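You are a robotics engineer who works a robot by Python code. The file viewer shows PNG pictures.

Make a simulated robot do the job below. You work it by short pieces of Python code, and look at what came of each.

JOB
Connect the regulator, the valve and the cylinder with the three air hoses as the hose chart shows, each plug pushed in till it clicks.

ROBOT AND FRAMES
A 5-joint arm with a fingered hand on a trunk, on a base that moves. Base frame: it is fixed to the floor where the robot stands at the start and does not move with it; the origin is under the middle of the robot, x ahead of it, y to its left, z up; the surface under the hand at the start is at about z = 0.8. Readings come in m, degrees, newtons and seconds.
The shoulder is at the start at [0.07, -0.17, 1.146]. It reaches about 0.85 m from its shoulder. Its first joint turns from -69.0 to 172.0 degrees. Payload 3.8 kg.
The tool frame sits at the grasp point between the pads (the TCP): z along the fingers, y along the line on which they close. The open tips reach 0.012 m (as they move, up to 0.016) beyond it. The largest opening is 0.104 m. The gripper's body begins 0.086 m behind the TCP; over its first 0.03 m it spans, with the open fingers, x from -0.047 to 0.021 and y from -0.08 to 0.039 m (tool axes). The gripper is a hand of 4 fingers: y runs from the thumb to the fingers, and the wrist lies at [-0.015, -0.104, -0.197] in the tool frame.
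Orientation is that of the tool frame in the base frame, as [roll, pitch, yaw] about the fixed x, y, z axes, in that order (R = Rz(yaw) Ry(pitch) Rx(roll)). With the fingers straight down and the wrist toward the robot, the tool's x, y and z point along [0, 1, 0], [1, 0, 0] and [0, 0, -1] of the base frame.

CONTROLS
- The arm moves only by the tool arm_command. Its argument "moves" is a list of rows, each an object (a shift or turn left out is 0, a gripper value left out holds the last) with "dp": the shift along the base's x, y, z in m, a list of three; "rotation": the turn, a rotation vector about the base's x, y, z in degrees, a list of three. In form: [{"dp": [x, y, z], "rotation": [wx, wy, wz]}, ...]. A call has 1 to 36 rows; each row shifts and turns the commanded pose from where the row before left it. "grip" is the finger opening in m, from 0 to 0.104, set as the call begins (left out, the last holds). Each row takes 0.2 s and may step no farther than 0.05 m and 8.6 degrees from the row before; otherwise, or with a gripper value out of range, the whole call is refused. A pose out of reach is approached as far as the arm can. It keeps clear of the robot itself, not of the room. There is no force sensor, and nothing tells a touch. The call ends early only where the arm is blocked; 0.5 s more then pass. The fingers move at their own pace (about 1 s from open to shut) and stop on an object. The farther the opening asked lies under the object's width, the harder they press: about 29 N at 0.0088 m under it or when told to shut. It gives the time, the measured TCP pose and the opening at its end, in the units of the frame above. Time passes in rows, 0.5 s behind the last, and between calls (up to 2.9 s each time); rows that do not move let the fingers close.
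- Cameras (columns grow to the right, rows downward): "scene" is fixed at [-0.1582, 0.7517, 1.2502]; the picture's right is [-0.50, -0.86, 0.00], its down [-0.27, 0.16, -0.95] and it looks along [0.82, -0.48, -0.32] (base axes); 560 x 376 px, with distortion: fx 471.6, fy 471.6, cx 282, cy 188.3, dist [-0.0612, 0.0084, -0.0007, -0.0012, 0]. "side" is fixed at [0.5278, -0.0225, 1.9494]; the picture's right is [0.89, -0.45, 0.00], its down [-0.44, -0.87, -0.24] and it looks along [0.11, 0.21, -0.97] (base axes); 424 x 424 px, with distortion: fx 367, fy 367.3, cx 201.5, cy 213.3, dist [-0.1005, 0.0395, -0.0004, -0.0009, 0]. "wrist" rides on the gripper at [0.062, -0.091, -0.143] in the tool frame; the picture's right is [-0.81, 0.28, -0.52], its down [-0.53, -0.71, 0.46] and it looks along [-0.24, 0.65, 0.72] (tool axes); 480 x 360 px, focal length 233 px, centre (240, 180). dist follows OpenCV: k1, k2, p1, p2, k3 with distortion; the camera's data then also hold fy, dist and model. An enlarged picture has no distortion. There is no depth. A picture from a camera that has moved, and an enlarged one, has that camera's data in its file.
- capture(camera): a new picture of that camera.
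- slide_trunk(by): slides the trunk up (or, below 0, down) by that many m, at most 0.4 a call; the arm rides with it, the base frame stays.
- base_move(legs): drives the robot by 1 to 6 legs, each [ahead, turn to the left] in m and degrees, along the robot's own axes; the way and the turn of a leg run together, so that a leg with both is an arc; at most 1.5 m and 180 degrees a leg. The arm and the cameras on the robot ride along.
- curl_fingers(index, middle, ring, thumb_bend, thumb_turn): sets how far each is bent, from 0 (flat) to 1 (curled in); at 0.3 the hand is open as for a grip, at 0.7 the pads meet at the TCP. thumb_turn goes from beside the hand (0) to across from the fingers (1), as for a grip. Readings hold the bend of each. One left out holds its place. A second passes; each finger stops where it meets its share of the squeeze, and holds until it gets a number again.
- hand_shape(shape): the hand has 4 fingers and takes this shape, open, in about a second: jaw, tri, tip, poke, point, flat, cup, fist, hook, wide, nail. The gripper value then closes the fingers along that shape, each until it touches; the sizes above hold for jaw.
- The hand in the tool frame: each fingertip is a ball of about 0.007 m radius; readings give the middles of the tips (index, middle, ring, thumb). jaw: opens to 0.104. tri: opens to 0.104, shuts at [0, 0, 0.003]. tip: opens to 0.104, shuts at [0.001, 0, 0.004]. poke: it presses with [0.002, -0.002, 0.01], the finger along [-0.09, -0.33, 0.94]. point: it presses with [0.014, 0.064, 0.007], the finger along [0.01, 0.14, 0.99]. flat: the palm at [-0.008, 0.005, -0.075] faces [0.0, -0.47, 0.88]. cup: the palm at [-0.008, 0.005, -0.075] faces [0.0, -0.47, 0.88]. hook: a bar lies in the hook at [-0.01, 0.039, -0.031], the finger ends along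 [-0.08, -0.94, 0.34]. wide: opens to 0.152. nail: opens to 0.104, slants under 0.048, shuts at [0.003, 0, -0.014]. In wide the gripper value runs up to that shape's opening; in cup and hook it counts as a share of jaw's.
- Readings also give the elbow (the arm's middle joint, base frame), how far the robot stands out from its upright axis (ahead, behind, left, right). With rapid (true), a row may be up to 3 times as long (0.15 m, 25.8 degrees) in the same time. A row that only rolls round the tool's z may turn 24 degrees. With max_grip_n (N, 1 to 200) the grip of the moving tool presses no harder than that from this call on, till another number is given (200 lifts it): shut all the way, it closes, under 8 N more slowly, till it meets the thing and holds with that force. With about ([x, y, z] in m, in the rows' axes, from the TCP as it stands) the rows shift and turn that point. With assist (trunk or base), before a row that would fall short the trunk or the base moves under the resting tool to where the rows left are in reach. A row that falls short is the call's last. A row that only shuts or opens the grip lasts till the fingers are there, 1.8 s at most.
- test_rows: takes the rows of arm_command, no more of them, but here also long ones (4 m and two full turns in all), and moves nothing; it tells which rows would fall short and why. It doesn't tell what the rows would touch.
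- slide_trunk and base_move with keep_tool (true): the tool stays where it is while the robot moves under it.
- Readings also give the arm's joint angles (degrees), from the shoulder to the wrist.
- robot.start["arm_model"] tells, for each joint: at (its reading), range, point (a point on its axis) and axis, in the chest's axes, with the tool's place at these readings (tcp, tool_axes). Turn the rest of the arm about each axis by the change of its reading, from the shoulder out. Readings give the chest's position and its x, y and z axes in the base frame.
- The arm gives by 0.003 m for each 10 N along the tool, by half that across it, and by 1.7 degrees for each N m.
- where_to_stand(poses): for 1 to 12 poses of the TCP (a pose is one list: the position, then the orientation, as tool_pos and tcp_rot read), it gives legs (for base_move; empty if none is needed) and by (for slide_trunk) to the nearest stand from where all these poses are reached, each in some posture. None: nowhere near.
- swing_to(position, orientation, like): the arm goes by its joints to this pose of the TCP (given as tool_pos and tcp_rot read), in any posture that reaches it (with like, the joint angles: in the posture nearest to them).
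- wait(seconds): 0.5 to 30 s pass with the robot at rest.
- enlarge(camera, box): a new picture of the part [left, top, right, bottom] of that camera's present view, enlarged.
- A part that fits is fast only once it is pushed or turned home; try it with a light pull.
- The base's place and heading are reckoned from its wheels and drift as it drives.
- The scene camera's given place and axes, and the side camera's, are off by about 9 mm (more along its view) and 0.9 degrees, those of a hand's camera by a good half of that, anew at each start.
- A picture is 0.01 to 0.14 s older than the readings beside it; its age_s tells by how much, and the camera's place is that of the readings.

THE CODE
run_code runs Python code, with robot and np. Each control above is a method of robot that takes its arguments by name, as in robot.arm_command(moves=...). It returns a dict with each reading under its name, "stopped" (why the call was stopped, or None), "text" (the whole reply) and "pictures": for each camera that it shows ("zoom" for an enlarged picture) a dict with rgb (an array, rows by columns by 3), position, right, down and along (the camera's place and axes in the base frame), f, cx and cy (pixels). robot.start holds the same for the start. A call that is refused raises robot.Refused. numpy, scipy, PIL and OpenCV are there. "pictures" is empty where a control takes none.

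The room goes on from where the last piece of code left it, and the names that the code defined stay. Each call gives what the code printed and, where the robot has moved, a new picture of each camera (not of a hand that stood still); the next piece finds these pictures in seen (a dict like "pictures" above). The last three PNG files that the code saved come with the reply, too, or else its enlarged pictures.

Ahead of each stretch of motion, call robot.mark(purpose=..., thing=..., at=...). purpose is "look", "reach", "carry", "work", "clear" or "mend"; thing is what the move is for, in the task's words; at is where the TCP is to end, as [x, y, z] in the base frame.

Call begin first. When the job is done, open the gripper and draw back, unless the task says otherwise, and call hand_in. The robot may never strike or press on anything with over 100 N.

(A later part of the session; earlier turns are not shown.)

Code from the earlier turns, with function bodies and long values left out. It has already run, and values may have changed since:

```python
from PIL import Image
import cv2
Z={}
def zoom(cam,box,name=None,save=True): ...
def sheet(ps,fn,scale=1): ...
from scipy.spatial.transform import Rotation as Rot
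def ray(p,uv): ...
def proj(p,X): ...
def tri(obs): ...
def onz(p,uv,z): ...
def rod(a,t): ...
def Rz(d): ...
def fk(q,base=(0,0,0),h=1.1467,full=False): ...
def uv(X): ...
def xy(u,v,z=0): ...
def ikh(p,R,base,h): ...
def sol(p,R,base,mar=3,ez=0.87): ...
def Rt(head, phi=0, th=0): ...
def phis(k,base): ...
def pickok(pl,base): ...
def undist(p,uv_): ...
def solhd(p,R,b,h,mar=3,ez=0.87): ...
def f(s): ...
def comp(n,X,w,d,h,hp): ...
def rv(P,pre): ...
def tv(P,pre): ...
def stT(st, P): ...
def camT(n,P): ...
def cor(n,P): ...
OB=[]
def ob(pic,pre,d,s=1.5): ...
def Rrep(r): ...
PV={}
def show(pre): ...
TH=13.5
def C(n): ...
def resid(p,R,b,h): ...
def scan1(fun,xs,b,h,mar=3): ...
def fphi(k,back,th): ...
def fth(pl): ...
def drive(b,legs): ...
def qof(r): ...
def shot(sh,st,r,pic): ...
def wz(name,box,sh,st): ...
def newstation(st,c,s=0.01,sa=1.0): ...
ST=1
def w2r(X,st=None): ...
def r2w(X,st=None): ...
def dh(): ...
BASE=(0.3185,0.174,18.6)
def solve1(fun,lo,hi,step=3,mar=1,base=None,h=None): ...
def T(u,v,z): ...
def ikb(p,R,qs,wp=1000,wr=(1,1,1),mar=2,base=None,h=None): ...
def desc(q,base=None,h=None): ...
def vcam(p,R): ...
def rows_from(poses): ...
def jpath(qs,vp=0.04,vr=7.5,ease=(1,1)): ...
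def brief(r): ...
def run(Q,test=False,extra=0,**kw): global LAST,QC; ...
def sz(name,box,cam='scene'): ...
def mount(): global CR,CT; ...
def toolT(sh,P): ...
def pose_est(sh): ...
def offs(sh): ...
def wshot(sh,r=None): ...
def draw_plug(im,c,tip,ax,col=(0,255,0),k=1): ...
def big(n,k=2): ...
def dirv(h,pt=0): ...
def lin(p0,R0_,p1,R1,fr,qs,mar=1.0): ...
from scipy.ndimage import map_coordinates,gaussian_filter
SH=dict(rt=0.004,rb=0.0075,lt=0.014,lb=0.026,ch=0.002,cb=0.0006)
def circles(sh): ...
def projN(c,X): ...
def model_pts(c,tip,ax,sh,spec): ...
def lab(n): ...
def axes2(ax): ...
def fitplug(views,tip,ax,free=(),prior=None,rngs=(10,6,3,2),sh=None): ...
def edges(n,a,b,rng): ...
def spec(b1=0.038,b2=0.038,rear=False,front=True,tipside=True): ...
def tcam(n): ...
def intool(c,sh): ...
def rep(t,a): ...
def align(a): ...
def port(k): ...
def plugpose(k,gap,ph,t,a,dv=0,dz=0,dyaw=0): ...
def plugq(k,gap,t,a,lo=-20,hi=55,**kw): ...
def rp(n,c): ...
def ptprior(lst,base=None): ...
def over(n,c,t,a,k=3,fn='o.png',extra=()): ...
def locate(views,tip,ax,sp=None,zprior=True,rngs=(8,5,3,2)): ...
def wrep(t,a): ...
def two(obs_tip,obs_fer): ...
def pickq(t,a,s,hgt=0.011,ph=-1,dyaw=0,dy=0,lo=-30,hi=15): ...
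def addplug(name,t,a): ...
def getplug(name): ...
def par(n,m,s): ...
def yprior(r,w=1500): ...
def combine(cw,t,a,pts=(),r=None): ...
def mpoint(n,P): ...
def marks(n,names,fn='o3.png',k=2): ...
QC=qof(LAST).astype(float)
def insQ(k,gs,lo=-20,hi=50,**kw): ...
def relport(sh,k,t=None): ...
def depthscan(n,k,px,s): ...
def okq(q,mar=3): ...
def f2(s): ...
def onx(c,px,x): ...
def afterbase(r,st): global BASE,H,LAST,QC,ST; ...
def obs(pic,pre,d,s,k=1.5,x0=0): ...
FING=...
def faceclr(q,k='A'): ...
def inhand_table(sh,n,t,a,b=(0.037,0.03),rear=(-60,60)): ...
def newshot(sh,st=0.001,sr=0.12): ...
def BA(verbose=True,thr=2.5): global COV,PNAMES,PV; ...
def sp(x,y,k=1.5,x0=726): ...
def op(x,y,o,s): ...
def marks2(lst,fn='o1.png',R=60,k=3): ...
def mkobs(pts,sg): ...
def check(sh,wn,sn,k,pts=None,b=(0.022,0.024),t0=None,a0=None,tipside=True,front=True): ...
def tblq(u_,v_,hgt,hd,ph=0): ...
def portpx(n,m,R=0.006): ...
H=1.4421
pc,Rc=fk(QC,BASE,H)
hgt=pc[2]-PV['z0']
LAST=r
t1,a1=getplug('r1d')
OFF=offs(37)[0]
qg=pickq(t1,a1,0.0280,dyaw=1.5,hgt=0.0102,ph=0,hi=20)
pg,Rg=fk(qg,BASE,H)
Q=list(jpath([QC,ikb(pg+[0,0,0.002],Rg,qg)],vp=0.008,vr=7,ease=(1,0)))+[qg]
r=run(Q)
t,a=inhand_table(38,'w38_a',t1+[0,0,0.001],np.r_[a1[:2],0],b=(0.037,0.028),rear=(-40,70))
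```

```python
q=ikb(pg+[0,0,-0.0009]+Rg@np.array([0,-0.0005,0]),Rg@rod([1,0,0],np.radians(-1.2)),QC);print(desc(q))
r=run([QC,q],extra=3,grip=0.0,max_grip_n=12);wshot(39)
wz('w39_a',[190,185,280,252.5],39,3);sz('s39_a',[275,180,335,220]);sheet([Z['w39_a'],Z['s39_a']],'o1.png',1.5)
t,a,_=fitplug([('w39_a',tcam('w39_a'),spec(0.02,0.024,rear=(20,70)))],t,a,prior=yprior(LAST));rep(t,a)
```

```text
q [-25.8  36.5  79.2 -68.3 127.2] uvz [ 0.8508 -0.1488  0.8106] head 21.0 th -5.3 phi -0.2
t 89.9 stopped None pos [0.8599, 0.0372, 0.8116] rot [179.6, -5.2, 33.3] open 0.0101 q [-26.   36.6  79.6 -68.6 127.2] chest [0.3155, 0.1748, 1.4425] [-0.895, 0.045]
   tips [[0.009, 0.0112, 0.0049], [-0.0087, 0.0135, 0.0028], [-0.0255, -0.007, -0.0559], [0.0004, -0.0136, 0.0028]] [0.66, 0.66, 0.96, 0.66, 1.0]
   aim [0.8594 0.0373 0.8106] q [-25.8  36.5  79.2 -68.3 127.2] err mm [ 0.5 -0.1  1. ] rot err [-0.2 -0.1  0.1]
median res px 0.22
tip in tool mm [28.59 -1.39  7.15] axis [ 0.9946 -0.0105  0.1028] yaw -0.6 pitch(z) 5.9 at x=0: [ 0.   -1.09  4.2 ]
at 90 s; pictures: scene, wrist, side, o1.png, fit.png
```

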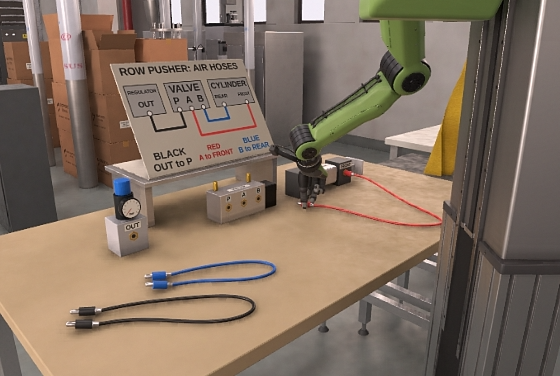

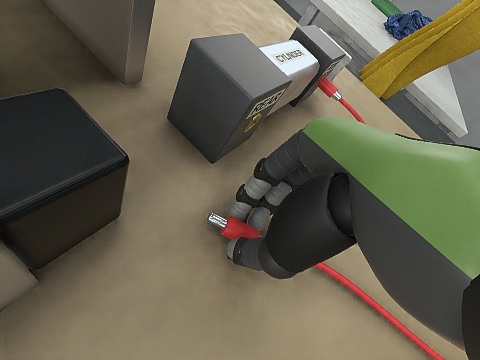

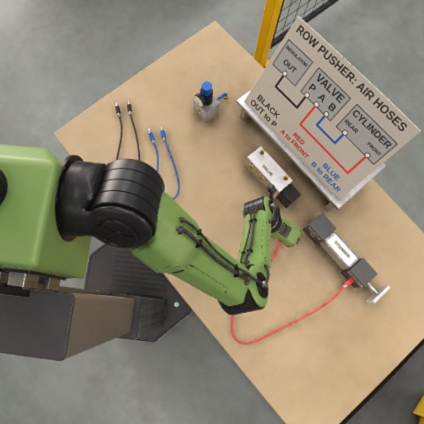

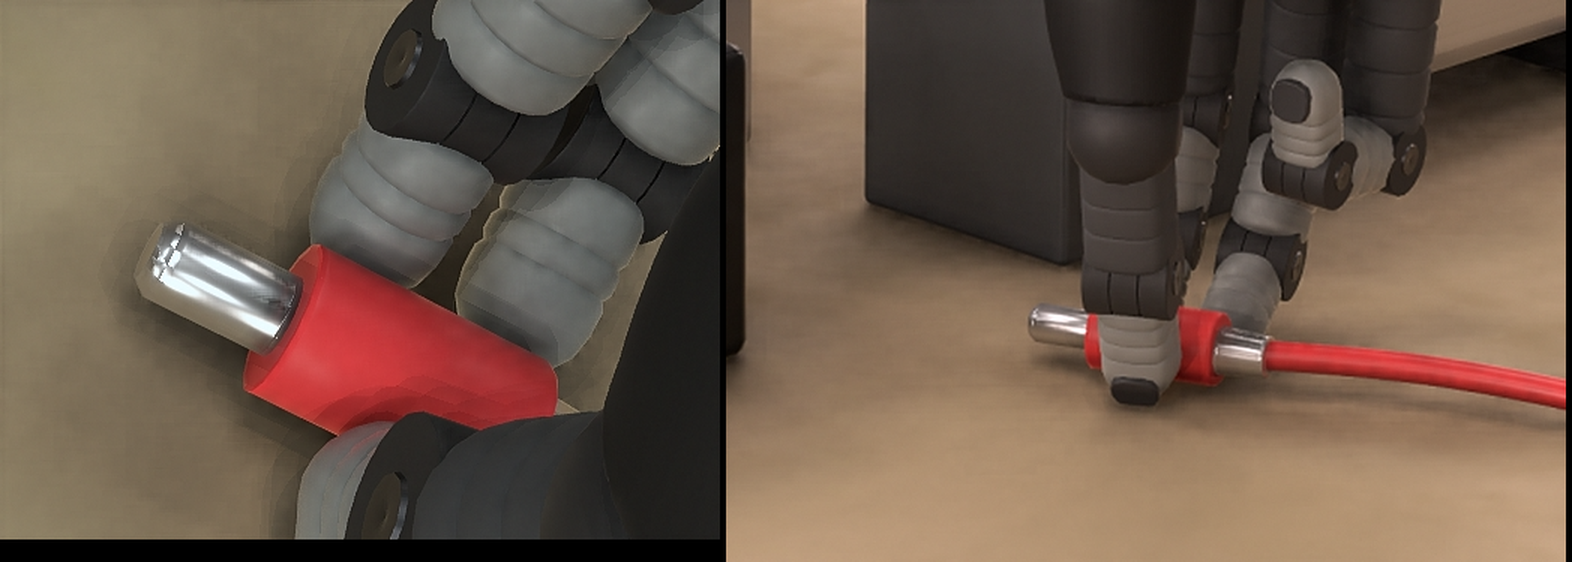

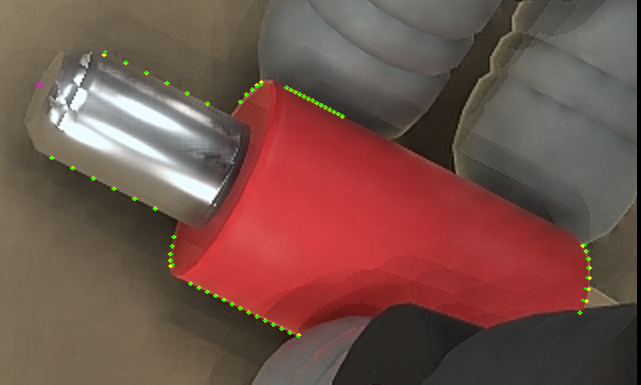

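```python
def rect(n,X,e1,e2,w,h,st=0.0002):
    c=C(n);A,B=np.meshgrid(np.arange(-w,w+st/2,st),np.arange(-h,h+st/2,st));P_=projN(c,X+A[...,None]*e1+B[...,None]*e2)
    g=Z[n]['rgb'].astype(np.float32).mean(2)
    ok=(P_[...,0]>0)&(P_[...,0]<g.shape[1]-1)&(P_[...,1]>0)&(P_[...,1]<g.shape[0]-1)
    return map_coordinates(g,[P_[...,1],P_[...,0]],order=3,mode='nearest').astype(np.float32),ok.mean()
TPL={}
def mktpl(name,n,X,e1,e2,w,h):
    TPL[name]=(rect(n,X,e1,e2,w,h)[0],e1,e2,w,h)
    for ax_,x in zip('xyz',X): par(f'{name}_{ax_}',x,0.005)
    OB.append((n,'fr:'+name,proj(C(n),X),0.5*max(1,Z[n]['f']/600)))
def match(name,n,rng=0.005,add=True,thr=0.8):
    T_,e1,e2,w,h=TPL[name];X=mpoint('fr:'+name,PV);I,ok=rect(n,X,e1,e2,w+rng,h+rng)
    R_=cv2.matchTemplate(gaussian_filter(I,1),gaussian_filter(T_,1),cv2.TM_CCOEFF_NORMED);j,i=np.unravel_index(R_.argmax(),R_.shape)
    if not(0<i<R_.shape[1]-1 and 0<j<R_.shape[0]-1) or R_.max()<thr: print(n,name,'no match %.2f'%R_.max());return
    di=0.5*(R_[j,i-1]-R_[j,i+1])/(R_[j,i-1]-2*R_[j,i]+R_[j,i+1]);dj=0.5*(R_[j-1,i]-R_[j+1,i])/(R_[j-1,i]-2*R_[j,i]+R_[j+1,i])
    a_=(i+di)*0.0002-rng;b_=(j+dj)*0.0002-rng;p=proj(C(n),X+a_*e1+b_*e2);print(n,name,'score %.2f off mm %.1f %.1f'%(R_.max(),a_*1e3,b_*1e3))
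    if add: OB.append((n,'fr:'+name,p,max(0.3,Z[n]['f']/1000)))
yw=PV['val_yaw'];eu=dirv(yw);ev=dirv(yw+90);Xc=mpoint('val:A',PV)+eu*0.018;Xc[2]=PV['z0']+PV['val_h']+0.0005
I=rect('w6_v',Xc,-ev,-eu,0.045,0.018)[0];Image.fromarray(np.clip(I,0,255).astype(np.uint8)).resize((902,362)).save('o1.png')
mktpl('LV','w6_v',Xc+ev*0.014,-ev,-eu,0.012,0.008);mktpl('LE','w6_v',Xc-ev*0.014,-ev,-eu,0.012,0.008)
for n in('w1_val','W21','W22','W24','W25','W28','W30','W31','W33','W34','W35'):
    for k in('LV','LE'): match(k,n)
for n,ms in(('W31','PAB'),('W22','P'),('W35','PA'),('W28','P')):
    for m in ms: OB.append((n,'val:'+m,portpx(n,'val:'+m),0.4))
BA();show(['LV','LE','wrist','val'])
print(Rz(-PV['val_yaw'])@(mpoint('fr:LV',PV)-mpoint('val:A',PV)),Rz(-PV['val_yaw'])@(mpoint('fr:LE',PV)-mpoint('val:A',PV)))
print(relport(33,'A'),relport(34,'A'))
```

```text
w1_val LV score 0.99 off mm -0.5 0.2
w1_val LE score 0.99 off mm -0.5 0.2
W21 LV score 0.93 off mm 0.6 -0.5
W21 LE score 0.89 off mm 0.6 -0.6
W22 LV score 0.97 off mm 0.8 -0.9
W22 LE score 0.95 off mm 1.0 -0.9
W24 LV score 0.94 off mm 0.7 0.2
W24 LE score 0.94 off mm 0.8 0.2
W25 LV score 0.94 off mm 1.0 0.5
W25 LE score 0.88 off mm 1.1 0.4
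W28 LV score 0.93 off mm -2.1 0.1
W28 LE score 0.97 off mm -2.3 0.1
W30 LV no match 0.66
W30 LE score 0.96 off mm 0.2 -0.2
W31 LV score 0.91 off mm 0.1 -1.2
W31 LE score 0.87 off mm 0.3 -1.3
W33 LV score 0.91 off mm 0.9 0.4
W33 LE score 0.89 off mm 1.0 0.3
W34 LV score 0.87 off mm 1.5 0.5
W34 LE score 0.86 off mm 1.7 0.4
W35 LV score 0.92 off mm 1.0 -1.2
W35 LE score 0.95 off mm 1.3 -1.3
W31 val:P score 2.81 offset mm 0.2 1.4 r 4.6 [  4.4 203.5]
W31 val:A score 3.65 offset mm 0.8 1.6 r 4.4 [135.  171.8]
W31 val:B score 2.91 offset mm 1.6 1.8 r 4.4 [210.6 153.4]
W22 val:P score 1.72 offset mm 3.4 4.4 r 4.2 [203.  193.9]
W35 val:P score 2.10 offset mm 1.0 5.0 r 4.2 [140.  243.7]
W35 val:A score 1.03 offset mm -2.8 4.6 r 4.2 [206.4 182. ]
W28 val:P score 1.25 offset mm 3.8 5.0 r 4.2 [171.2 242.7]
cost 418.4 n 554
  outlier w4_a tl:4:i [ 2.0211 -5.1082]
  outlier W35 fr:LV [ 0.5652 -0.6287]
  outlier W35 fr:LE [ 0.6001 -0.7254]
  outlier W35 val:P [ 1.2468 -0.6395]
  outlier W35 val:A [-4.0939  3.8313]
LV_x=0.8915(0.0014) LV_y=0.2570(0.0013) LV_z=0.8759(0.0003)
LE_x=0.8981(0.0013) LE_y=0.2298(0.0013) LE_z=0.8758(0.0003)
wrist_t0=-0.0043(0.0004) wrist_r0=0.0365(0.0846) wrist_t1=-0.0028(0.0003) wrist_r1=0.5533(0.0964) wrist_t2=0.0052(0.0004) wrist_r2=0.2600(0.0942)
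val_x=0.8775(0.0013) val_y=0.2392(0.0013) val_yaw=13.4082(0.1746) val_w=0.1488(0.0004) val_d=0.0581(0.0002) val_h=0.0736(0.0003) val_hp=0.0390(0.0002) val_p=0.0502(0.0001) val_o=-0.0002(0.0001)
[0.0178 0.0141 0.0358] [ 0.0179 -0.0139  0.0358]
[-6.2  1.5 -1.9] [ 7.3 -1.8  0.1]
at 90 s; pictures: o1.png
```

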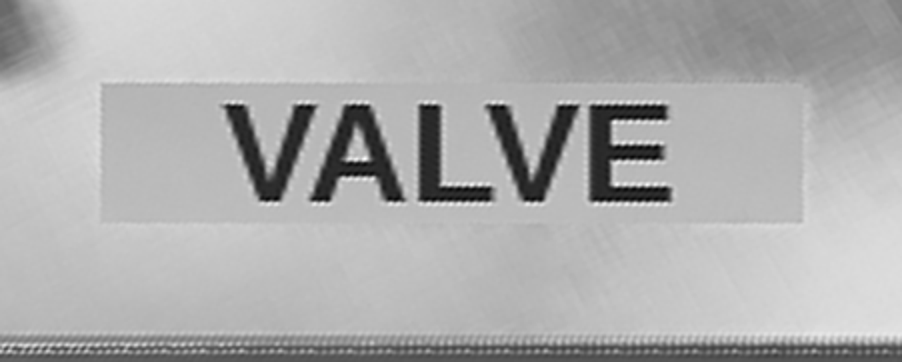

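```python
import inspect
OB[:]=[o for o in OB if (o[0],o[1]) not in {('W22','val:P'),('W35','val:P'),('W35','val:A'),('W28','val:P')}]
BA()
for k in ['A','P','B','FRONT','REAR','OUT']:
    X,yw=port(k);print(k,np.round(uv(X),4),round(X[2],4),round(yw,2))
print(t,a,OFF,QC,BASE,H)
```

```text
cost 161.6 n 546
A [0.9092 0.0277 0.8399] 0.8399 13.42
P [0.9093 0.0778 0.8399] 0.8399 13.42
B [ 0.9091 -0.0224  0.8399] 0.8399 13.42
FRONT [ 0.9081 -0.3924  0.8399] 0.8399 13.43
REAR [ 0.9084 -0.2127  0.8399] 0.8399 13.43
OUT [0.9099 0.3379 0.8398] 0.8398 13.83
[ 0.0286 -0.0014  0.0072] [ 0.9946 -0.0105  0.1028] [ 0.      0.0003 -0.0002] [-25.7781  36.4659  79.1631 -68.2611 127.1507] (0.3161, 0.1754, 56.65954458505024) 1.4422
at 90 s; pictures: none, as the robot has not moved
```

```python
TIP,AXP=t.copy(),a.copy()
print(desc(QC))
for g in (0.02,0.006,0.002,-0.003,-0.014,-0.026):
    q=plugq('A',g,TIP,AXP);print(g,desc(q),faceclr(q))
print(LAST['fingertips'],LAST['opening'] if 'opening' in LAST else LAST.keys())
```

```text
q [-25.8  36.5  79.2 -68.3 127.2] uvz [ 0.8508 -0.149   0.8106] head 20.9 th -5.3 phi -0.2
0.02 q [ -5.7  24.2  84.3 -95.8 136. ] uvz [0.8598 0.0256 0.844 ] head -1.5 th -5.8 phi 7.9 [33.5, 33.0, 33.0, 50.7, 52.4, 30.8]
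0.006 q [ -3.5  24.7  81.4 -95.1 135. ] uvz [0.8738 0.0256 0.8441] head -1.5 th -5.8 phi 7.6 [19.5, 19.0, 19.0, 36.7, 38.4, 16.8]
0.002 q [ -2.8  24.8  80.6 -94.9 134.7] uvz [0.8778 0.0256 0.8441] head -1.4 th -5.8 phi 7.5 [15.5, 15.0, 15.0, 32.7, 34.4, 12.8]
-0.003 q [ -2.   25.   79.5 -94.6 134.3] uvz [0.8828 0.0256 0.8441] head -1.4 th -5.8 phi 7.4 [10.5, 10.0, 10.0, 27.7, 29.4, 7.8]
-0.014 q [ -0.3  25.3  77.  -93.9 133.5] uvz [0.8938 0.0256 0.8441] head -1.4 th -5.8 phi 7.3 [-0.5, -1.0, -1.0, 16.7, 18.4, -3.2]
-0.026 q [  1.7  25.7  74.2 -93.  132.6] uvz [0.9059 0.0256 0.8441] head -1.4 th -5.8 phi 7.1 [-12.5, -13.0, -13.0, 4.7, 6.4, -15.2]
[[0.009, 0.0112, 0.0049], [-0.0087, 0.0135, 0.0028], [-0.0255, -0.007, -0.0559], [0.0004, -0.0136, 0.0028]] 0.0101
at 90 s; pictures: none, as the robot has not moved
```

```python
print(FING)
p0,R0=fk(QC,BASE,H)
q1=tblq(0.850,-0.145,0.026,20.5)
q2=plugq('A',0.022,TIP,AXP,dv=-0.03,dyaw=3)
q3=plugq('A',0.006,TIP,AXP)
Q=jpath([QC,q1,q2,q3],vp=0.03,vr=5)
for q in Q: print(desc(q),min(faceclr(q)))
robot.mark(purpose='carry',thing='red hose plug to valve port A',at=[float(v) for v in fk(q3,BASE,H)[0]])
r=run(Q)
wshot(40);wz('w40',[180,180,280,255],40,ST);sz('s40',[222,185,267,215])
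print(r['fingertips'])
sheet([big('W40',2),Z['w40']['rgb'],Z['s40']['rgb']],'a.png')
```

```text
[((0.0086, 0.0216, 0.0037), 0.007), ((0.0095, 0.032, -0.008), 0.008), ((0.011, 0.037, -0.032), 0.009), ((-0.0087, 0.037, -0.004), 0.008), ((-0.009, 0.05, -0.026), 0.009), ((0.015, 0.03, -0.06), 0.01)]
q [-25.8  36.5  79.2 -68.3 127.2] uvz [ 0.8508 -0.149   0.8106] head -36.1 th -8.6 phi 4.7 56.0
q [-27.7  37.4  82.1 -68.7 129.4] uvz [ 0.8508 -0.1474  0.8194] head -36.4 th -9.4 phi 6.1 55.9
q [-28.7  37.9  85.  -71.4 132.3] uvz [ 0.8481 -0.1452  0.8285] head -38.4 th -10.3 phi 6.7 59.3
q [-25.7  35.9  85.3 -77.2 133.1] uvz [ 0.8446 -0.1303  0.8293] head -42.7 th -10.1 phi 5.8 64.5
q [-21.6  33.4  85.4 -83.  133.5] uvz [ 0.8428 -0.105   0.8303] head -46.9 th -9.2 phi 5.4 68.1
q [-17.9  31.2  85.5 -87.6 133.7] uvz [ 0.8433 -0.0778  0.8325] head -50.1 th -8.0 phi 5.4 68.9
q [-14.4  29.3  85.6 -91.  133.9] uvz [ 0.8461 -0.051   0.8358] head -52.5 th -6.6 phi 5.9 67.0
q [-11.3  27.7  85.6 -93.3 134.1] uvz [ 0.8516 -0.0247  0.8402] head -54.2 th -5.2 phi 6.9 62.1
q [ -8.5  26.4  85.4 -94.4 134.4] uvz [0.8605 0.0005 0.8453] head -55.4 th -3.9 phi 8.6 53.5
q [ -5.3  25.2  83.1 -95.  134.8] uvz [0.869  0.0175 0.845 ] head -57.2 th -2.9 phi 9.1 45.6
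q [ -3.5  24.7  81.4 -95.1 135. ] uvz [0.8738 0.0256 0.8441] head -58.2 th -2.4 phi 9.3 41.1
t 92.4 stopped None pos [0.8441, 0.2137, 0.8429] rot [-172.4, -5.7, 11.2] open 0.0092 q [ -3.6  24.7  81.5 -95.  134.9] chest [0.3164, 0.1751, 1.4423] [-0.895, 0.045]
   tips [[0.0091, 0.0095, 0.0036], [-0.0087, 0.0135, 0.0028], [-0.0253, -0.0038, -0.066], [-0.0014, -0.013, 0.0029]] [0.67, 0.66, 1.0, 0.67, 1.0]
   aim [0.8446 0.2128 0.8441] q [ -3.5  24.7  81.4 -95.1 135. ] err mm [-0.5  0.9 -1.2] rot err [-2.7 -2.8 56.9]
[[0.0091, 0.0095, 0.0036], [-0.0087, 0.0135, 0.0028], [-0.0253, -0.0038, -0.066], [-0.0014, -0.013, 0.0029]]
at 92 s; pictures: scene, wrist, side
```

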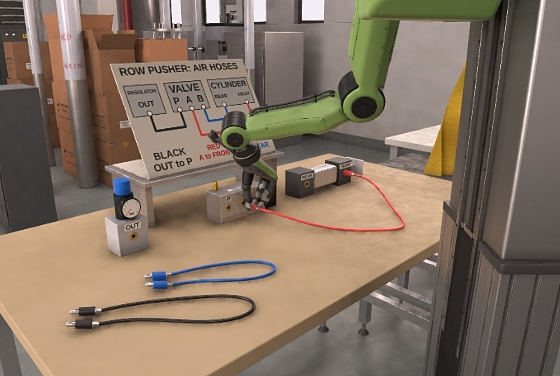

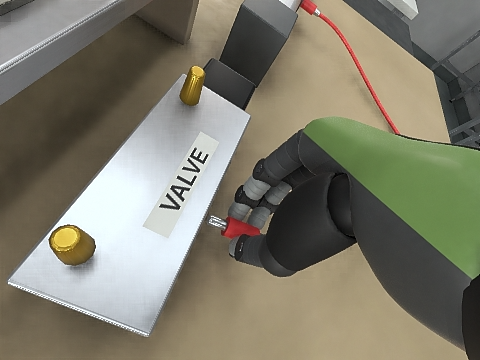

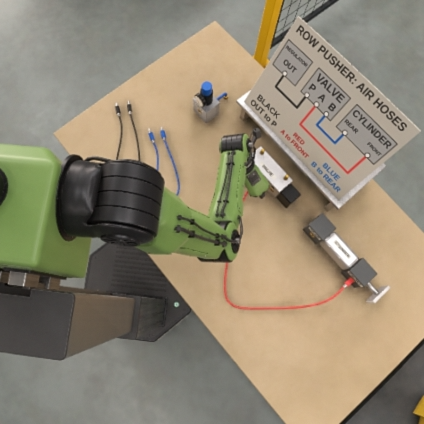

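```python
ta=np.array(robot.start['arm_model']['tool_axes'])
for cand in (ta,ta.T):
    R0=cand;print(np.degrees(Rot.from_matrix(Rrep(LAST)@fk(QC,BASE,H)[1].T).magnitude()))
R0=min((ta,ta.T),key=lambda c:(globals().__setitem__('R0',c),Rot.from_matrix(Rrep(LAST)@fk(QC,BASE,H)[1].T).magnitude())[1])
print(desc(QC));print(desc(np.array([-25.7781,36.4659,79.1631,-68.2611,127.1507])))
sheet([Z['w40']['rgb']],'b1.png');sheet([Z['s40']['rgb']],'b2.png')
print(Z['w40']['rgb'].shape,Z['s40']['rgb'].shape)
```

```text
0.9204117655509061
0.31008356531997094
q [ -3.5  24.7  81.4 -95.1 135. ] uvz [0.8738 0.0256 0.8441] head -1.5 th -5.8 phi 7.6
q [-25.8  36.5  79.2 -68.3 127.2] uvz [ 0.8508 -0.149   0.8106] head 20.9 th -5.3 phi -0.2
(360, 480, 3) (375, 560, 3)
at 92 s; pictures: b1.png, b2.png
```

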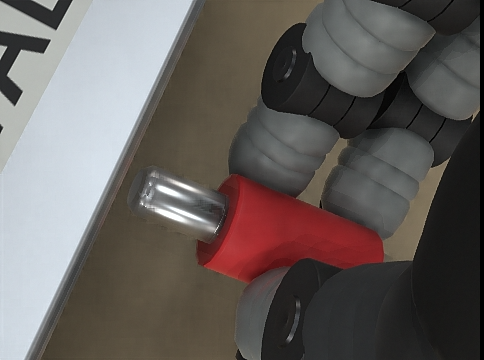

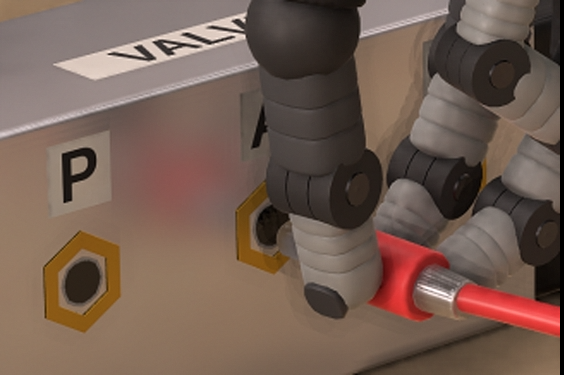

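```python
match('LV','W40');match('LE','W40');BA()
print(offs(40))
t,a=check(40,'w40','s40','A',b=(0.034,0.022))
```

```text
W40 LV score 0.99 off mm 1.4 -0.4
W40 LE score 0.98 off mm 1.5 -0.3
cost 162.4 n 550
(array([ 0.001 , -0.0001, -0.0005]), array([0.0688, 0.0159, 0.2069]))
median res px 0.21
tip in tool mm [27.87 -2.96  7.93] axis [ 0.9894 -0.1033  0.1023] yaw -6.0 pitch(z) 5.9 at x=0: [ 0.   -0.05  5.05]
tip rel. port (in, left, up) mm [-6.2  1.7 -0.9] axis yaw 5.6 pitch 0.7
overlay origin 0.0 38.0 scale 2.0833333333333335
overlay origin 185.0 135.66666666666666 scale 2.749770852428964
at 92 s; pictures: fit.png, o1.png, o2.png
```

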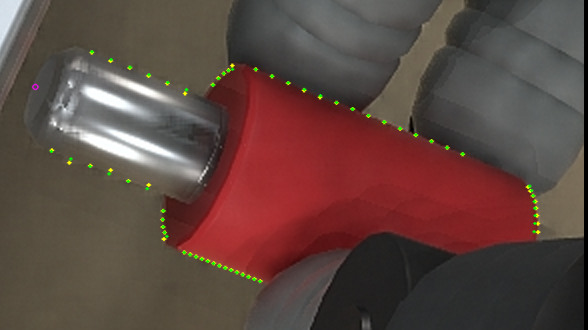

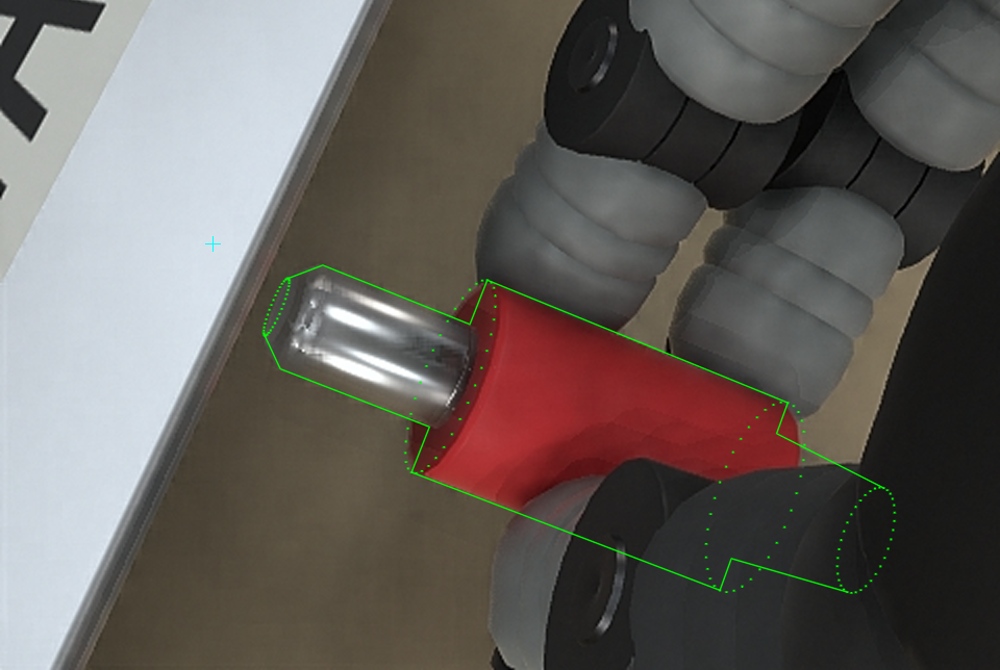

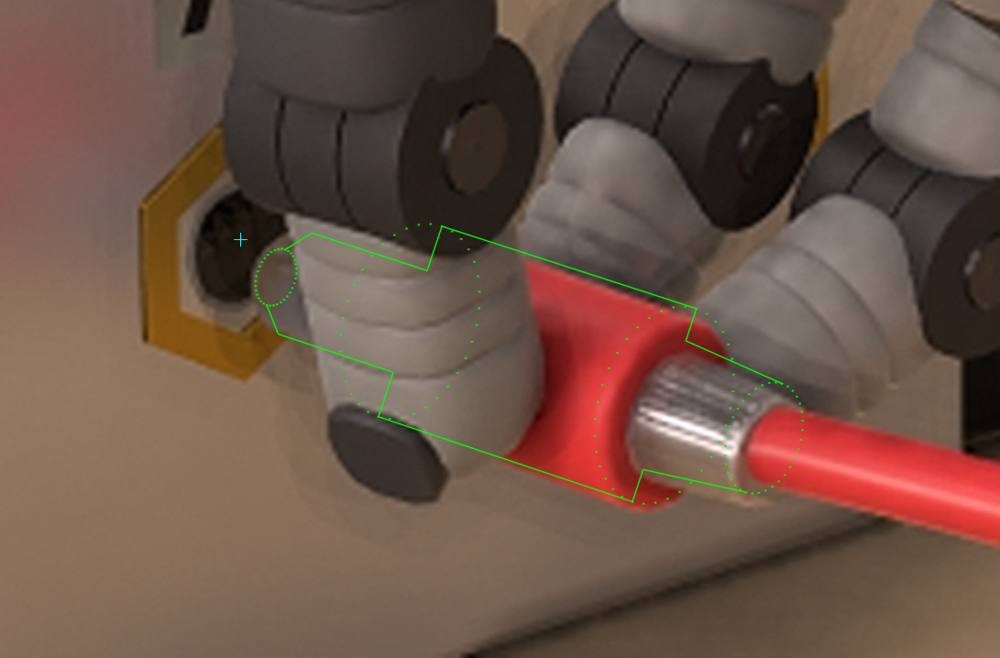

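```python
def opx(x,y,o,s): return (o[0]+(x+.5)/s-.5,o[1]+(y+.5)/s-.5)
o_=(185.0,135.6667);s_=2.74977
t,a=check(40,'w40','s40','A',pts=[(0.05,opx(764,449,o_,s_),1.5),(0.0,opx(276,280,o_,s_),2.0)],b=(0.034,0.022),t0=t,a0=a)
TIP,AXP=t,a;OFF=offs(40)[0]
for g in (0.002,-0.003,-0.014,-0.026):
    q=plugq('A',g,TIP,AXP);print(g,desc(q),faceclr(q))
```

```text
median res px 0.22
tip in tool mm [27.87 -2.95  7.94] axis [ 0.9894 -0.1031  0.1022] yaw -5.9 pitch(z) 5.9 at x=0: [ 0.   -0.05  5.06]
res [ 0.1 -0.4  0.2  0.2 -0.2  0.5 -0.4  0.1 -0.3  0.7  1. ]
tip in tool mm [27.81 -2.88  8.03] axis [ 0.9902 -0.1078  0.0886] yaw -6.2 pitch(z) 5.1 at x=0: [0.   0.15 5.54]
tip rel. port (in, left, up) mm [-6.3  1.7 -1. ] axis yaw 5.7 pitch 1.5
overlay origin 0.0 38.0 scale 2.0833333333333335
overlay origin 185.0 135.66666666666666 scale 2.742230347349177
0.002 q [  0.4  24.1  77.2 -98.9 137.6] uvz [0.8776 0.0275 0.8459] head -6.7 th -4.5 phi 5.6 [17.1, 17.4, 17.6, 35.6, 38.3, 14.3]
-0.003 q [  1.2  24.3  76.  -98.5 137.2] uvz [0.8826 0.0274 0.8459] head -6.7 th -4.5 phi 5.5 [12.1, 12.4, 12.6, 30.6, 33.3, 9.3]
-0.014 q [  3.   24.6  73.5 -97.6 136.4] uvz [0.8936 0.0274 0.8459] head -6.7 th -4.5 phi 5.5 [1.1, 1.4, 1.6, 19.6, 22.2, -1.7]
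-0.026 q [  5.   25.   70.5 -96.5 135.5] uvz [0.9056 0.0274 0.8459] head -6.7 th -4.5 phi 5.5 [-10.9, -10.6, -10.4, 7.6, 10.2, -13.7]
at 92 s; pictures: fit.png, o1.png, o2.png
```

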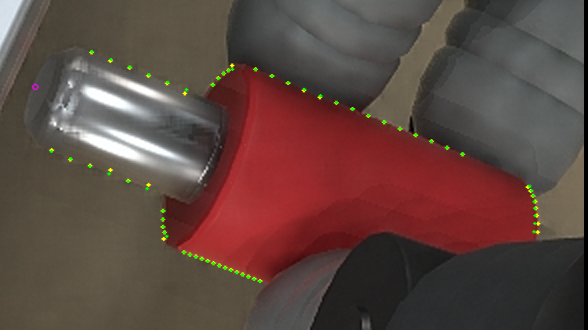

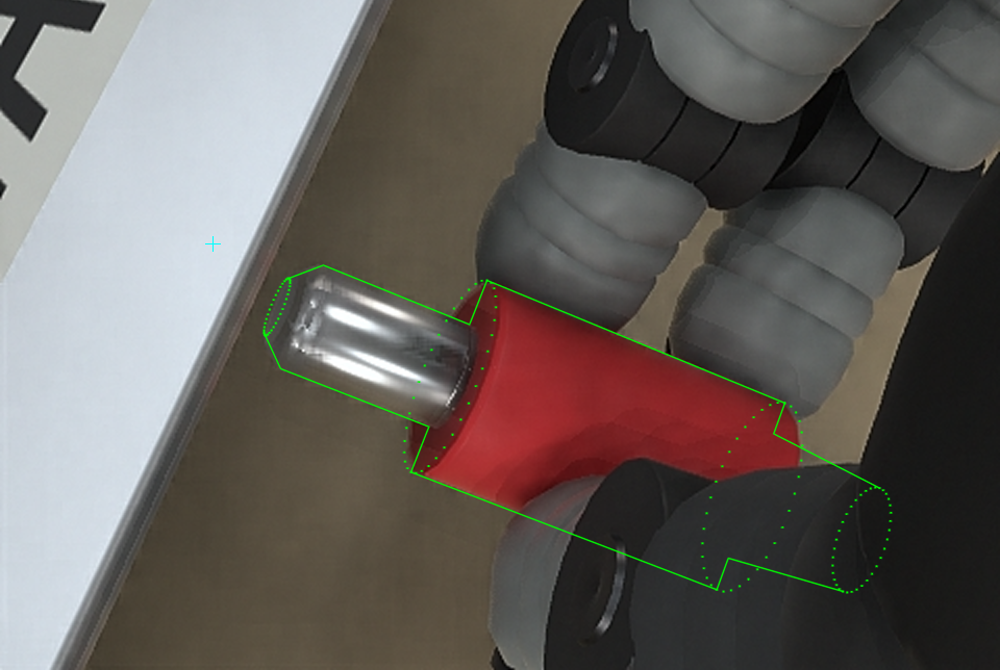

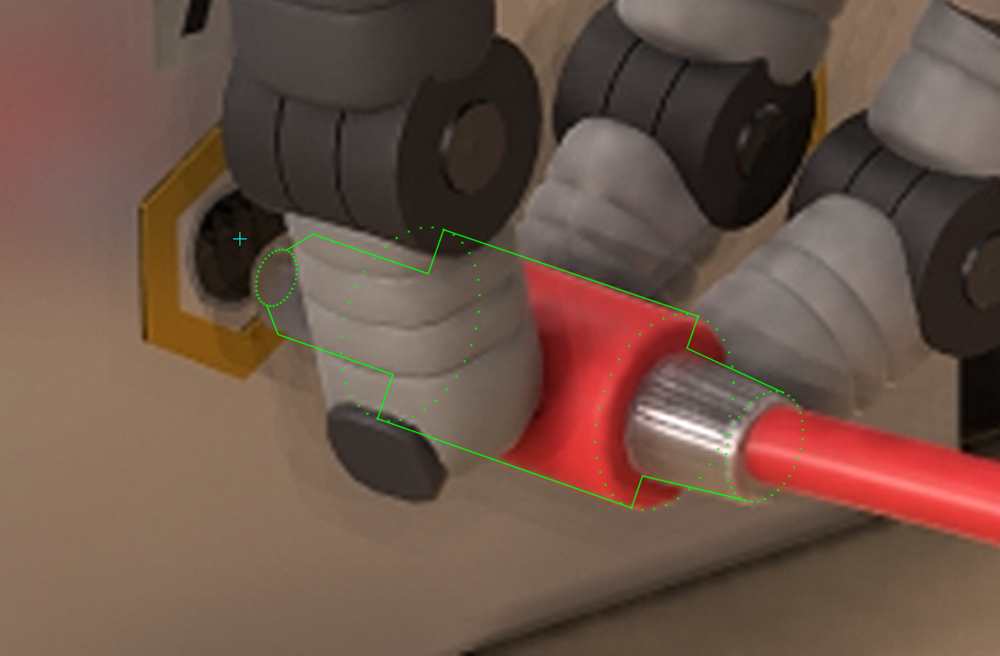

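```python
p=portpx('s40','val:P');print(proj(C('s40'),mpoint('val:P',PV)))
print([(o[0],o[1],(proj(C(o[0]),mpoint(o[1],PV))-o[2]).round(1)) for o in OB if o[1] in('val:A','val:P','val:B')])
im=big('s40',3)
for m in ('val:P','val:A'):
    X=mpoint(m,PV);yw=PV['val_yaw']
    for r_ in (0.00455,0.006):
        for an in np.linspace(0,2*np.pi,40,endpoint=False):
            pp=proj(C('s40'),X+r_*(np.cos(an)*dirv(yw+90)+np.sin(an)*np.array([0,0,1.])))
            cv2.circle(im,tuple(((pp+.5)*3*16-8).astype(int).tolist()),16,(0,255,0),-1,cv2.LINE_AA,4)
Image.fromarray(im[500:1050,80:980]).save('c.png')
```

```text
s40 val:P score 4.03 offset mm -0.0 -0.2 r 4.6 [ 81.9 281.4]
[ 81.8918 280.4248]
[('s_val', 'val:P', array([-0.6,  0.3])), ('t_val', 'val:P', array([ 0.3, -0.9])), ('s_val', 'val:A', array([-1. , -0.3])), ('t_val', 'val:A', array([-0.2,  0.1])), ('w_val', 'val:A', array([ 0. , -0.2])), ('s_val', 'val:B', array([-0.5,  0.2])), ('t_val', 'val:B', array([-0.3,  0. ])), ('w_val', 'val:B', array([ 0.7, -0.3])), ('w6_A', 'val:A', array([0.3, 0.2])), ('w6_P', 'val:P', array([ 0.5, -0.6])), ('w6_B', 'val:B', array([-0.7,  0.4])), ('w21_a', 'val:P', array([-0.2, -0.3])), ('w21_a', 'val:A', array([-0.4, -0.7])), ('w21_b', 'val:B', array([ 0.2, -0.8])), ('s21_a', 'val:P', array([-0.3,  0.3])), ('s21_a', 'val:A', array([0.5, 0. ])), ('s21_a', 'val:B', array([0.5, 0.2])), ('s24_a', 'val:P', array([-0.2,  0.9])), ('w30_b', 'val:A', array([0.2, 0.6])), ('s30_a', 'val:A', array([ 0.4, -0.7])), ('w30_b', 'val:B', array([ 0.1, -0.5])), ('s30_a', 'val:B', array([-0.2, -0.5])), ('W31', 'val:P', array([ 0., -0.])), ('W31', 'val:A', array([-0. ,  0.1])), ('W31', 'val:B', array([0. , 0.1]))]
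at 92 s; pictures: c.png
```

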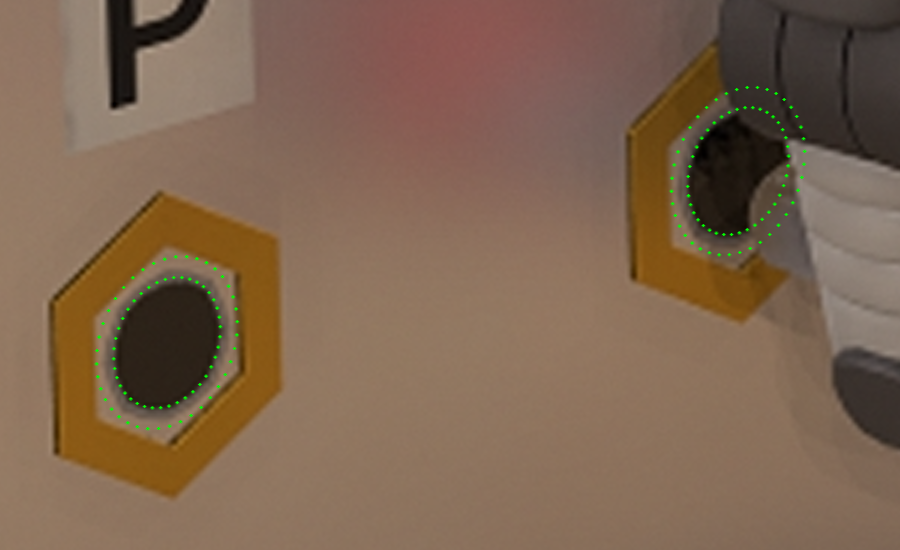

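```python
q3=plugq('A',0.002,TIP,AXP,dz=-0.0001)
robot.mark(purpose='carry',thing='red hose plug to valve port A',at=[float(v) for v in fk(q3,BASE,H)[0]])
r=run(jpath([QC,q3],vp=0.01,vr=3))
wshot(41);wz('w41',[180,180,280,255],41,ST);sz('s41',[222,185,267,215])
match('LV','W41');match('LE','W41');BA();print(offs(41))
t,a=check(41,'w41','s41','A',b=(0.034,0.022))
```

```text
t 93.5 stopped None pos [0.8505, 0.2146, 0.8468] rot [-174.5, -4.3, 5.4] open 0.0092 q [  0.4  24.1  77.2 -99.  137.6] chest [0.3164, 0.1752, 1.4423] [-0.895, 0.045]
   tips [[0.0091, 0.0095, 0.0036], [-0.0087, 0.0135, 0.0028], [-0.0253, -0.0038, -0.066], [0.0, -0.0128, 0.0022]] [0.67, 0.66, 1.0, 0.67, 1.0]
   aim [0.8484 0.2148 0.8458] q [  0.4  24.1  77.1 -98.8 137.6] err mm [ 2.1 -0.2  1. ] rot err [-0.1  0.2 -0.2]
W41 LV score 0.98 off mm -1.3 0.1
W41 LE score 0.97 off mm -1.4 0.1
cost 163.4 n 554
(array([ 0.0007, -0.0001, -0.0001]), array([-0.1198,  0.04  ,  0.0788]))
median res px 0.23
tip in tool mm [28.32 -2.71  7.48] axis [ 0.9927 -0.0934  0.0767] yaw -5.4 pitch(z) 4.4 at x=0: [ 0.   -0.05  5.3 ]
tip rel. port (in, left, up) mm [-1.8 -0.8  0.8] axis yaw -0.8 pitch 0.5
overlay origin 0.5 64.5 scale 2.0855057351407718
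overlay origin 186.0 134.0 scale 2.9585798816568047
at 94 s; pictures: scene, wrist, side, fit.png, o1.png, o2.png
```

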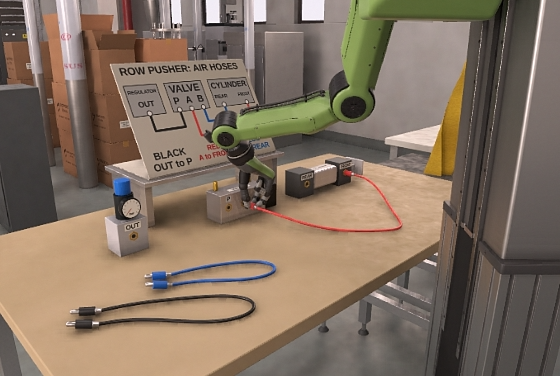

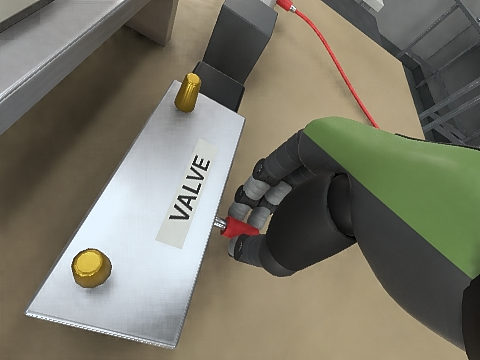

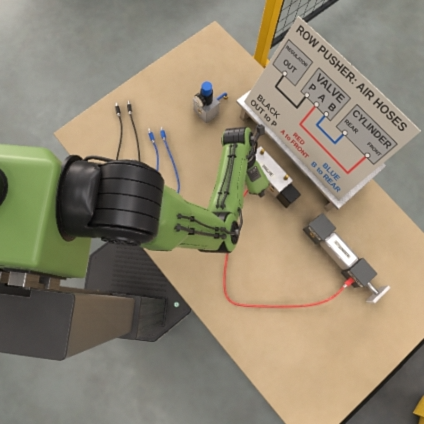

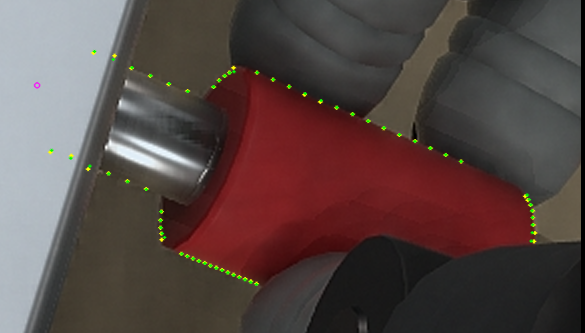

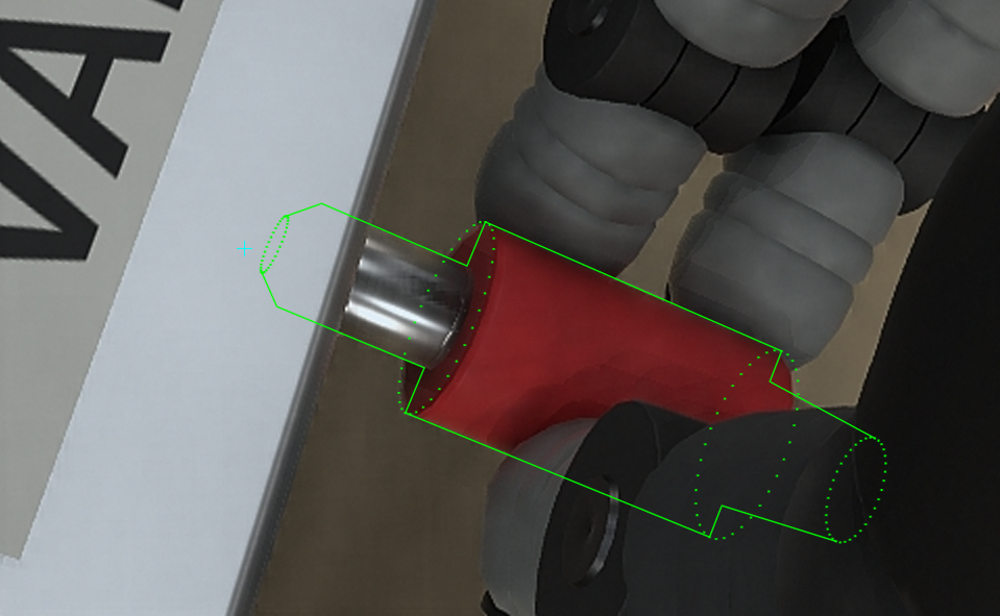

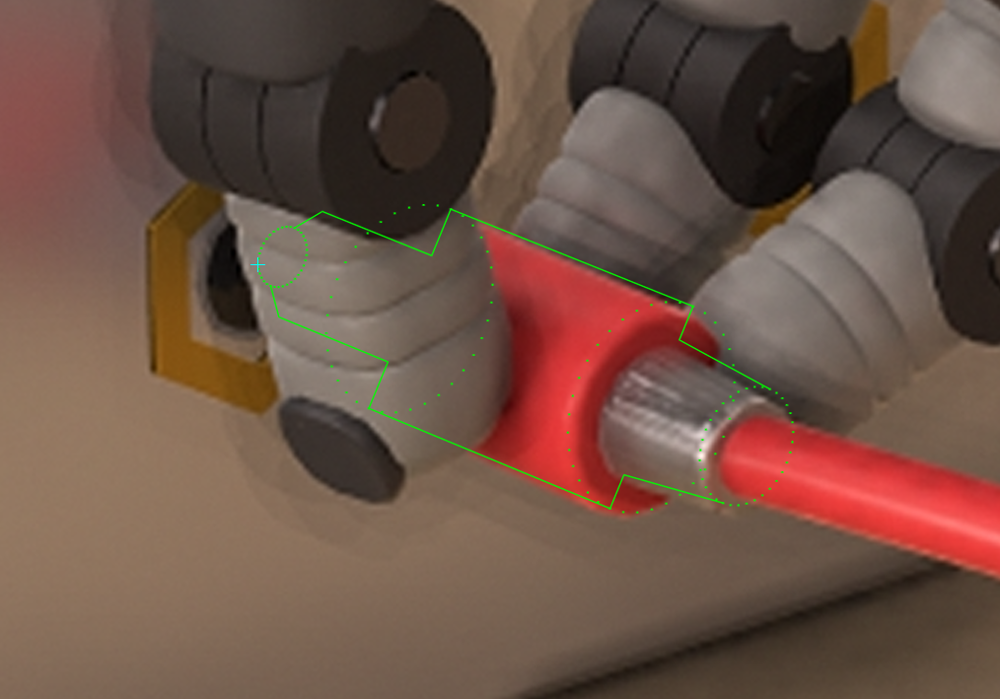

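```python
t,a=check(41,'w41','s41','A',pts=[(0.05,opx(738,453,(186,134),2.95858),1.2)],b=(0.034,0.022),t0=t,a0=a,tipside=False)
print(relport(41,'A',TIP))
```

```text
median res px 0.21
tip in tool mm [28.41 -2.83  7.1 ] axis [ 0.9932 -0.0922  0.0707] yaw -5.3 pitch(z) 4.1 at x=0: [ 0.   -0.2   5.07]
res [ 0.3 -0.5  0.2 -0.6 -0.8  0.7 -0.3 -0.2  0.7]
tip in tool mm [28.88 -3.91  5.1 ] axis [ 0.993  -0.1172  0.016 ] yaw -6.7 pitch(z) 0.9 at x=0: [ 0.   -0.5   4.64]
tip rel. port (in, left, up) mm [-1.3  0.1  3.4] axis yaw 0.2 pitch 4.1
overlay origin 0.0 62.0 scale 2.0833333333333335
overlay origin 186.0 123.0 scale 2.9761904761904763
[-2.2 -0.5  0.3]
at 94 s; pictures: fit.png, o1.png, o2.png
```

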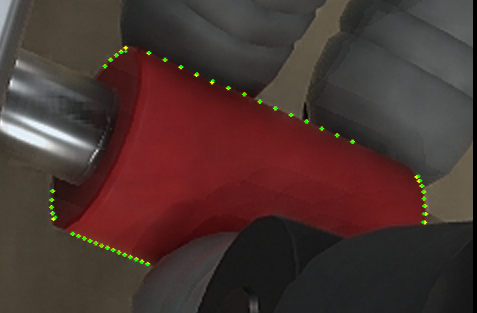

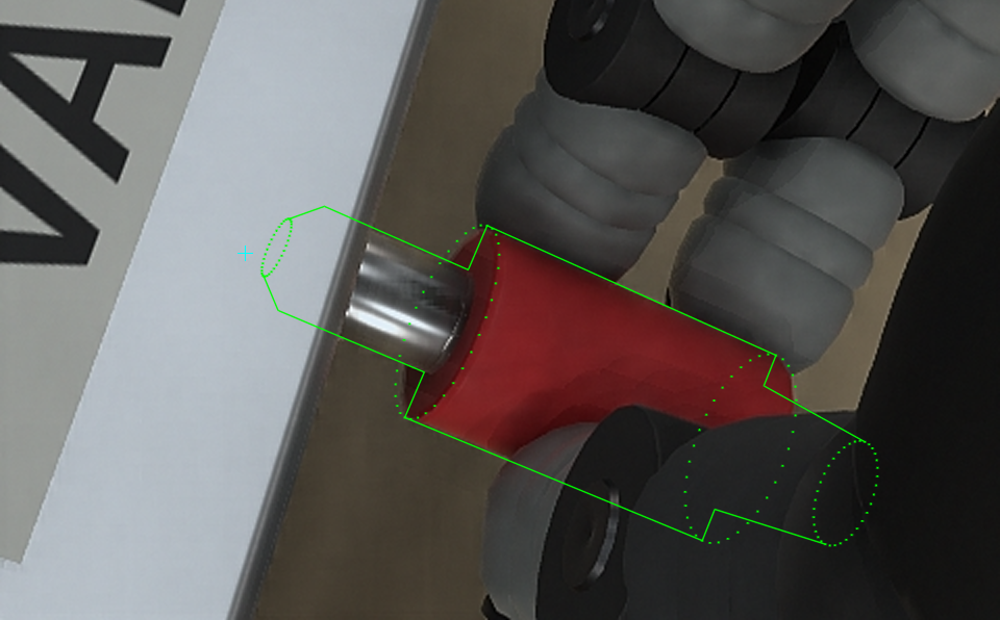

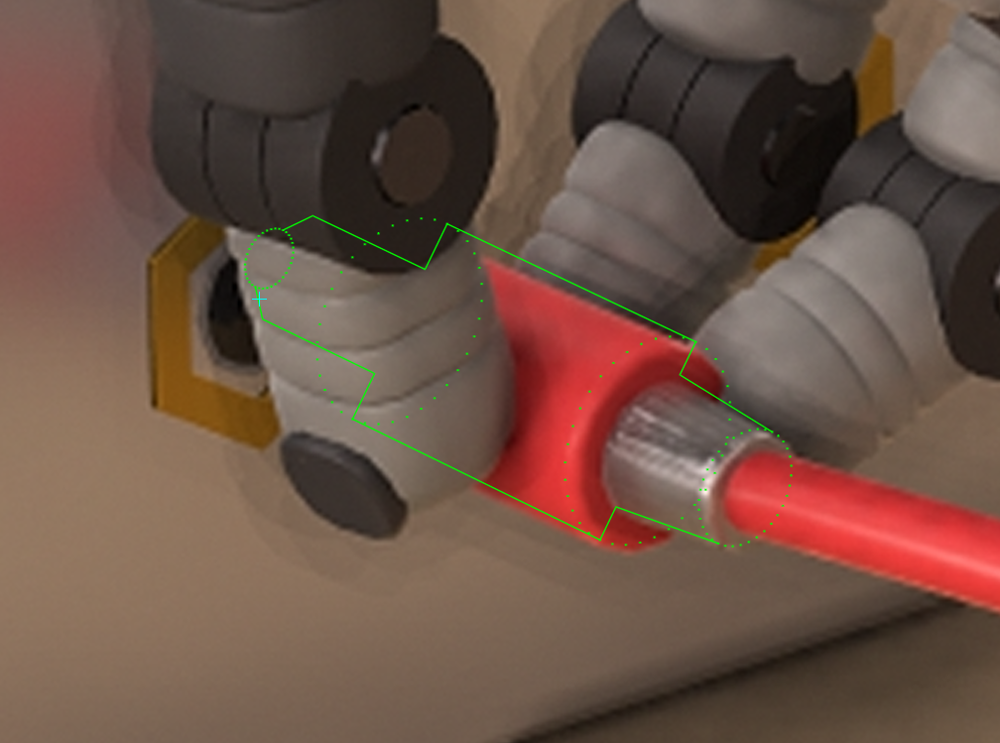

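```python
print(SH)
def both(sh,wn,sn,k,b=(0.034,0.022),sb=(0.028,0.039,0.030,0.039),t0=None,a0=None,tipside=False,more=()):
    cw=tcam(wn);cs=intool(C(sn),sh)
    ss=[('side','rb',1,sb[0],sb[1],10),('side','rb',-1,sb[2],sb[3],10)]+list(more)
    t,a,_=fitplug([(wn,cw,spec(*b,rear=(30,70),tipside=tipside)),(sn,cs,ss)],TIP if t0 is None else t0,AXP if a0 is None else a0,prior=yprior(LAST),rngs=(6,3,2));rep(t,a)
    p_,R_=toolT(sh,PV);X,yw=port(k);d=Rz(-yw)@(p_+R_@t-X);aw=Rz(-yw)@R_@a
    print('tip rel. port (in, left, up) mm',(d*1000).round(1),'axis yaw %.1f pitch %.1f'%(np.degrees(np.arctan2(aw[1],aw[0])),np.degrees(np.arcsin(aw[2]))))
    over(sn,cs,t,a,fn='o2.png',extra=[R_.T@(X-p_)]);return t,a
t,a=both(41,'w41','s41','A',sb=(0.030,0.038,0.030,0.038))
```

```text
{'rt': 0.004, 'rb': 0.00743, 'lt': 0.014, 'lb': 0.026, 'ch': 0.002, 'cb': 0.0006}
median res px 0.21
tip in tool mm [28.16 -2.71  7.39] axis [ 0.993  -0.1025  0.0578] yaw -5.9 pitch(z) 3.3 at x=0: [0.   0.19 5.75]
tip rel. port (in, left, up) mm [-1.9 -0.8  0.9] axis yaw -0.4 pitch 1.7
overlay origin 186.0 133.66666666666666 scale 2.944062806673209
at 94 s; pictures: fit.png, o2.png
```

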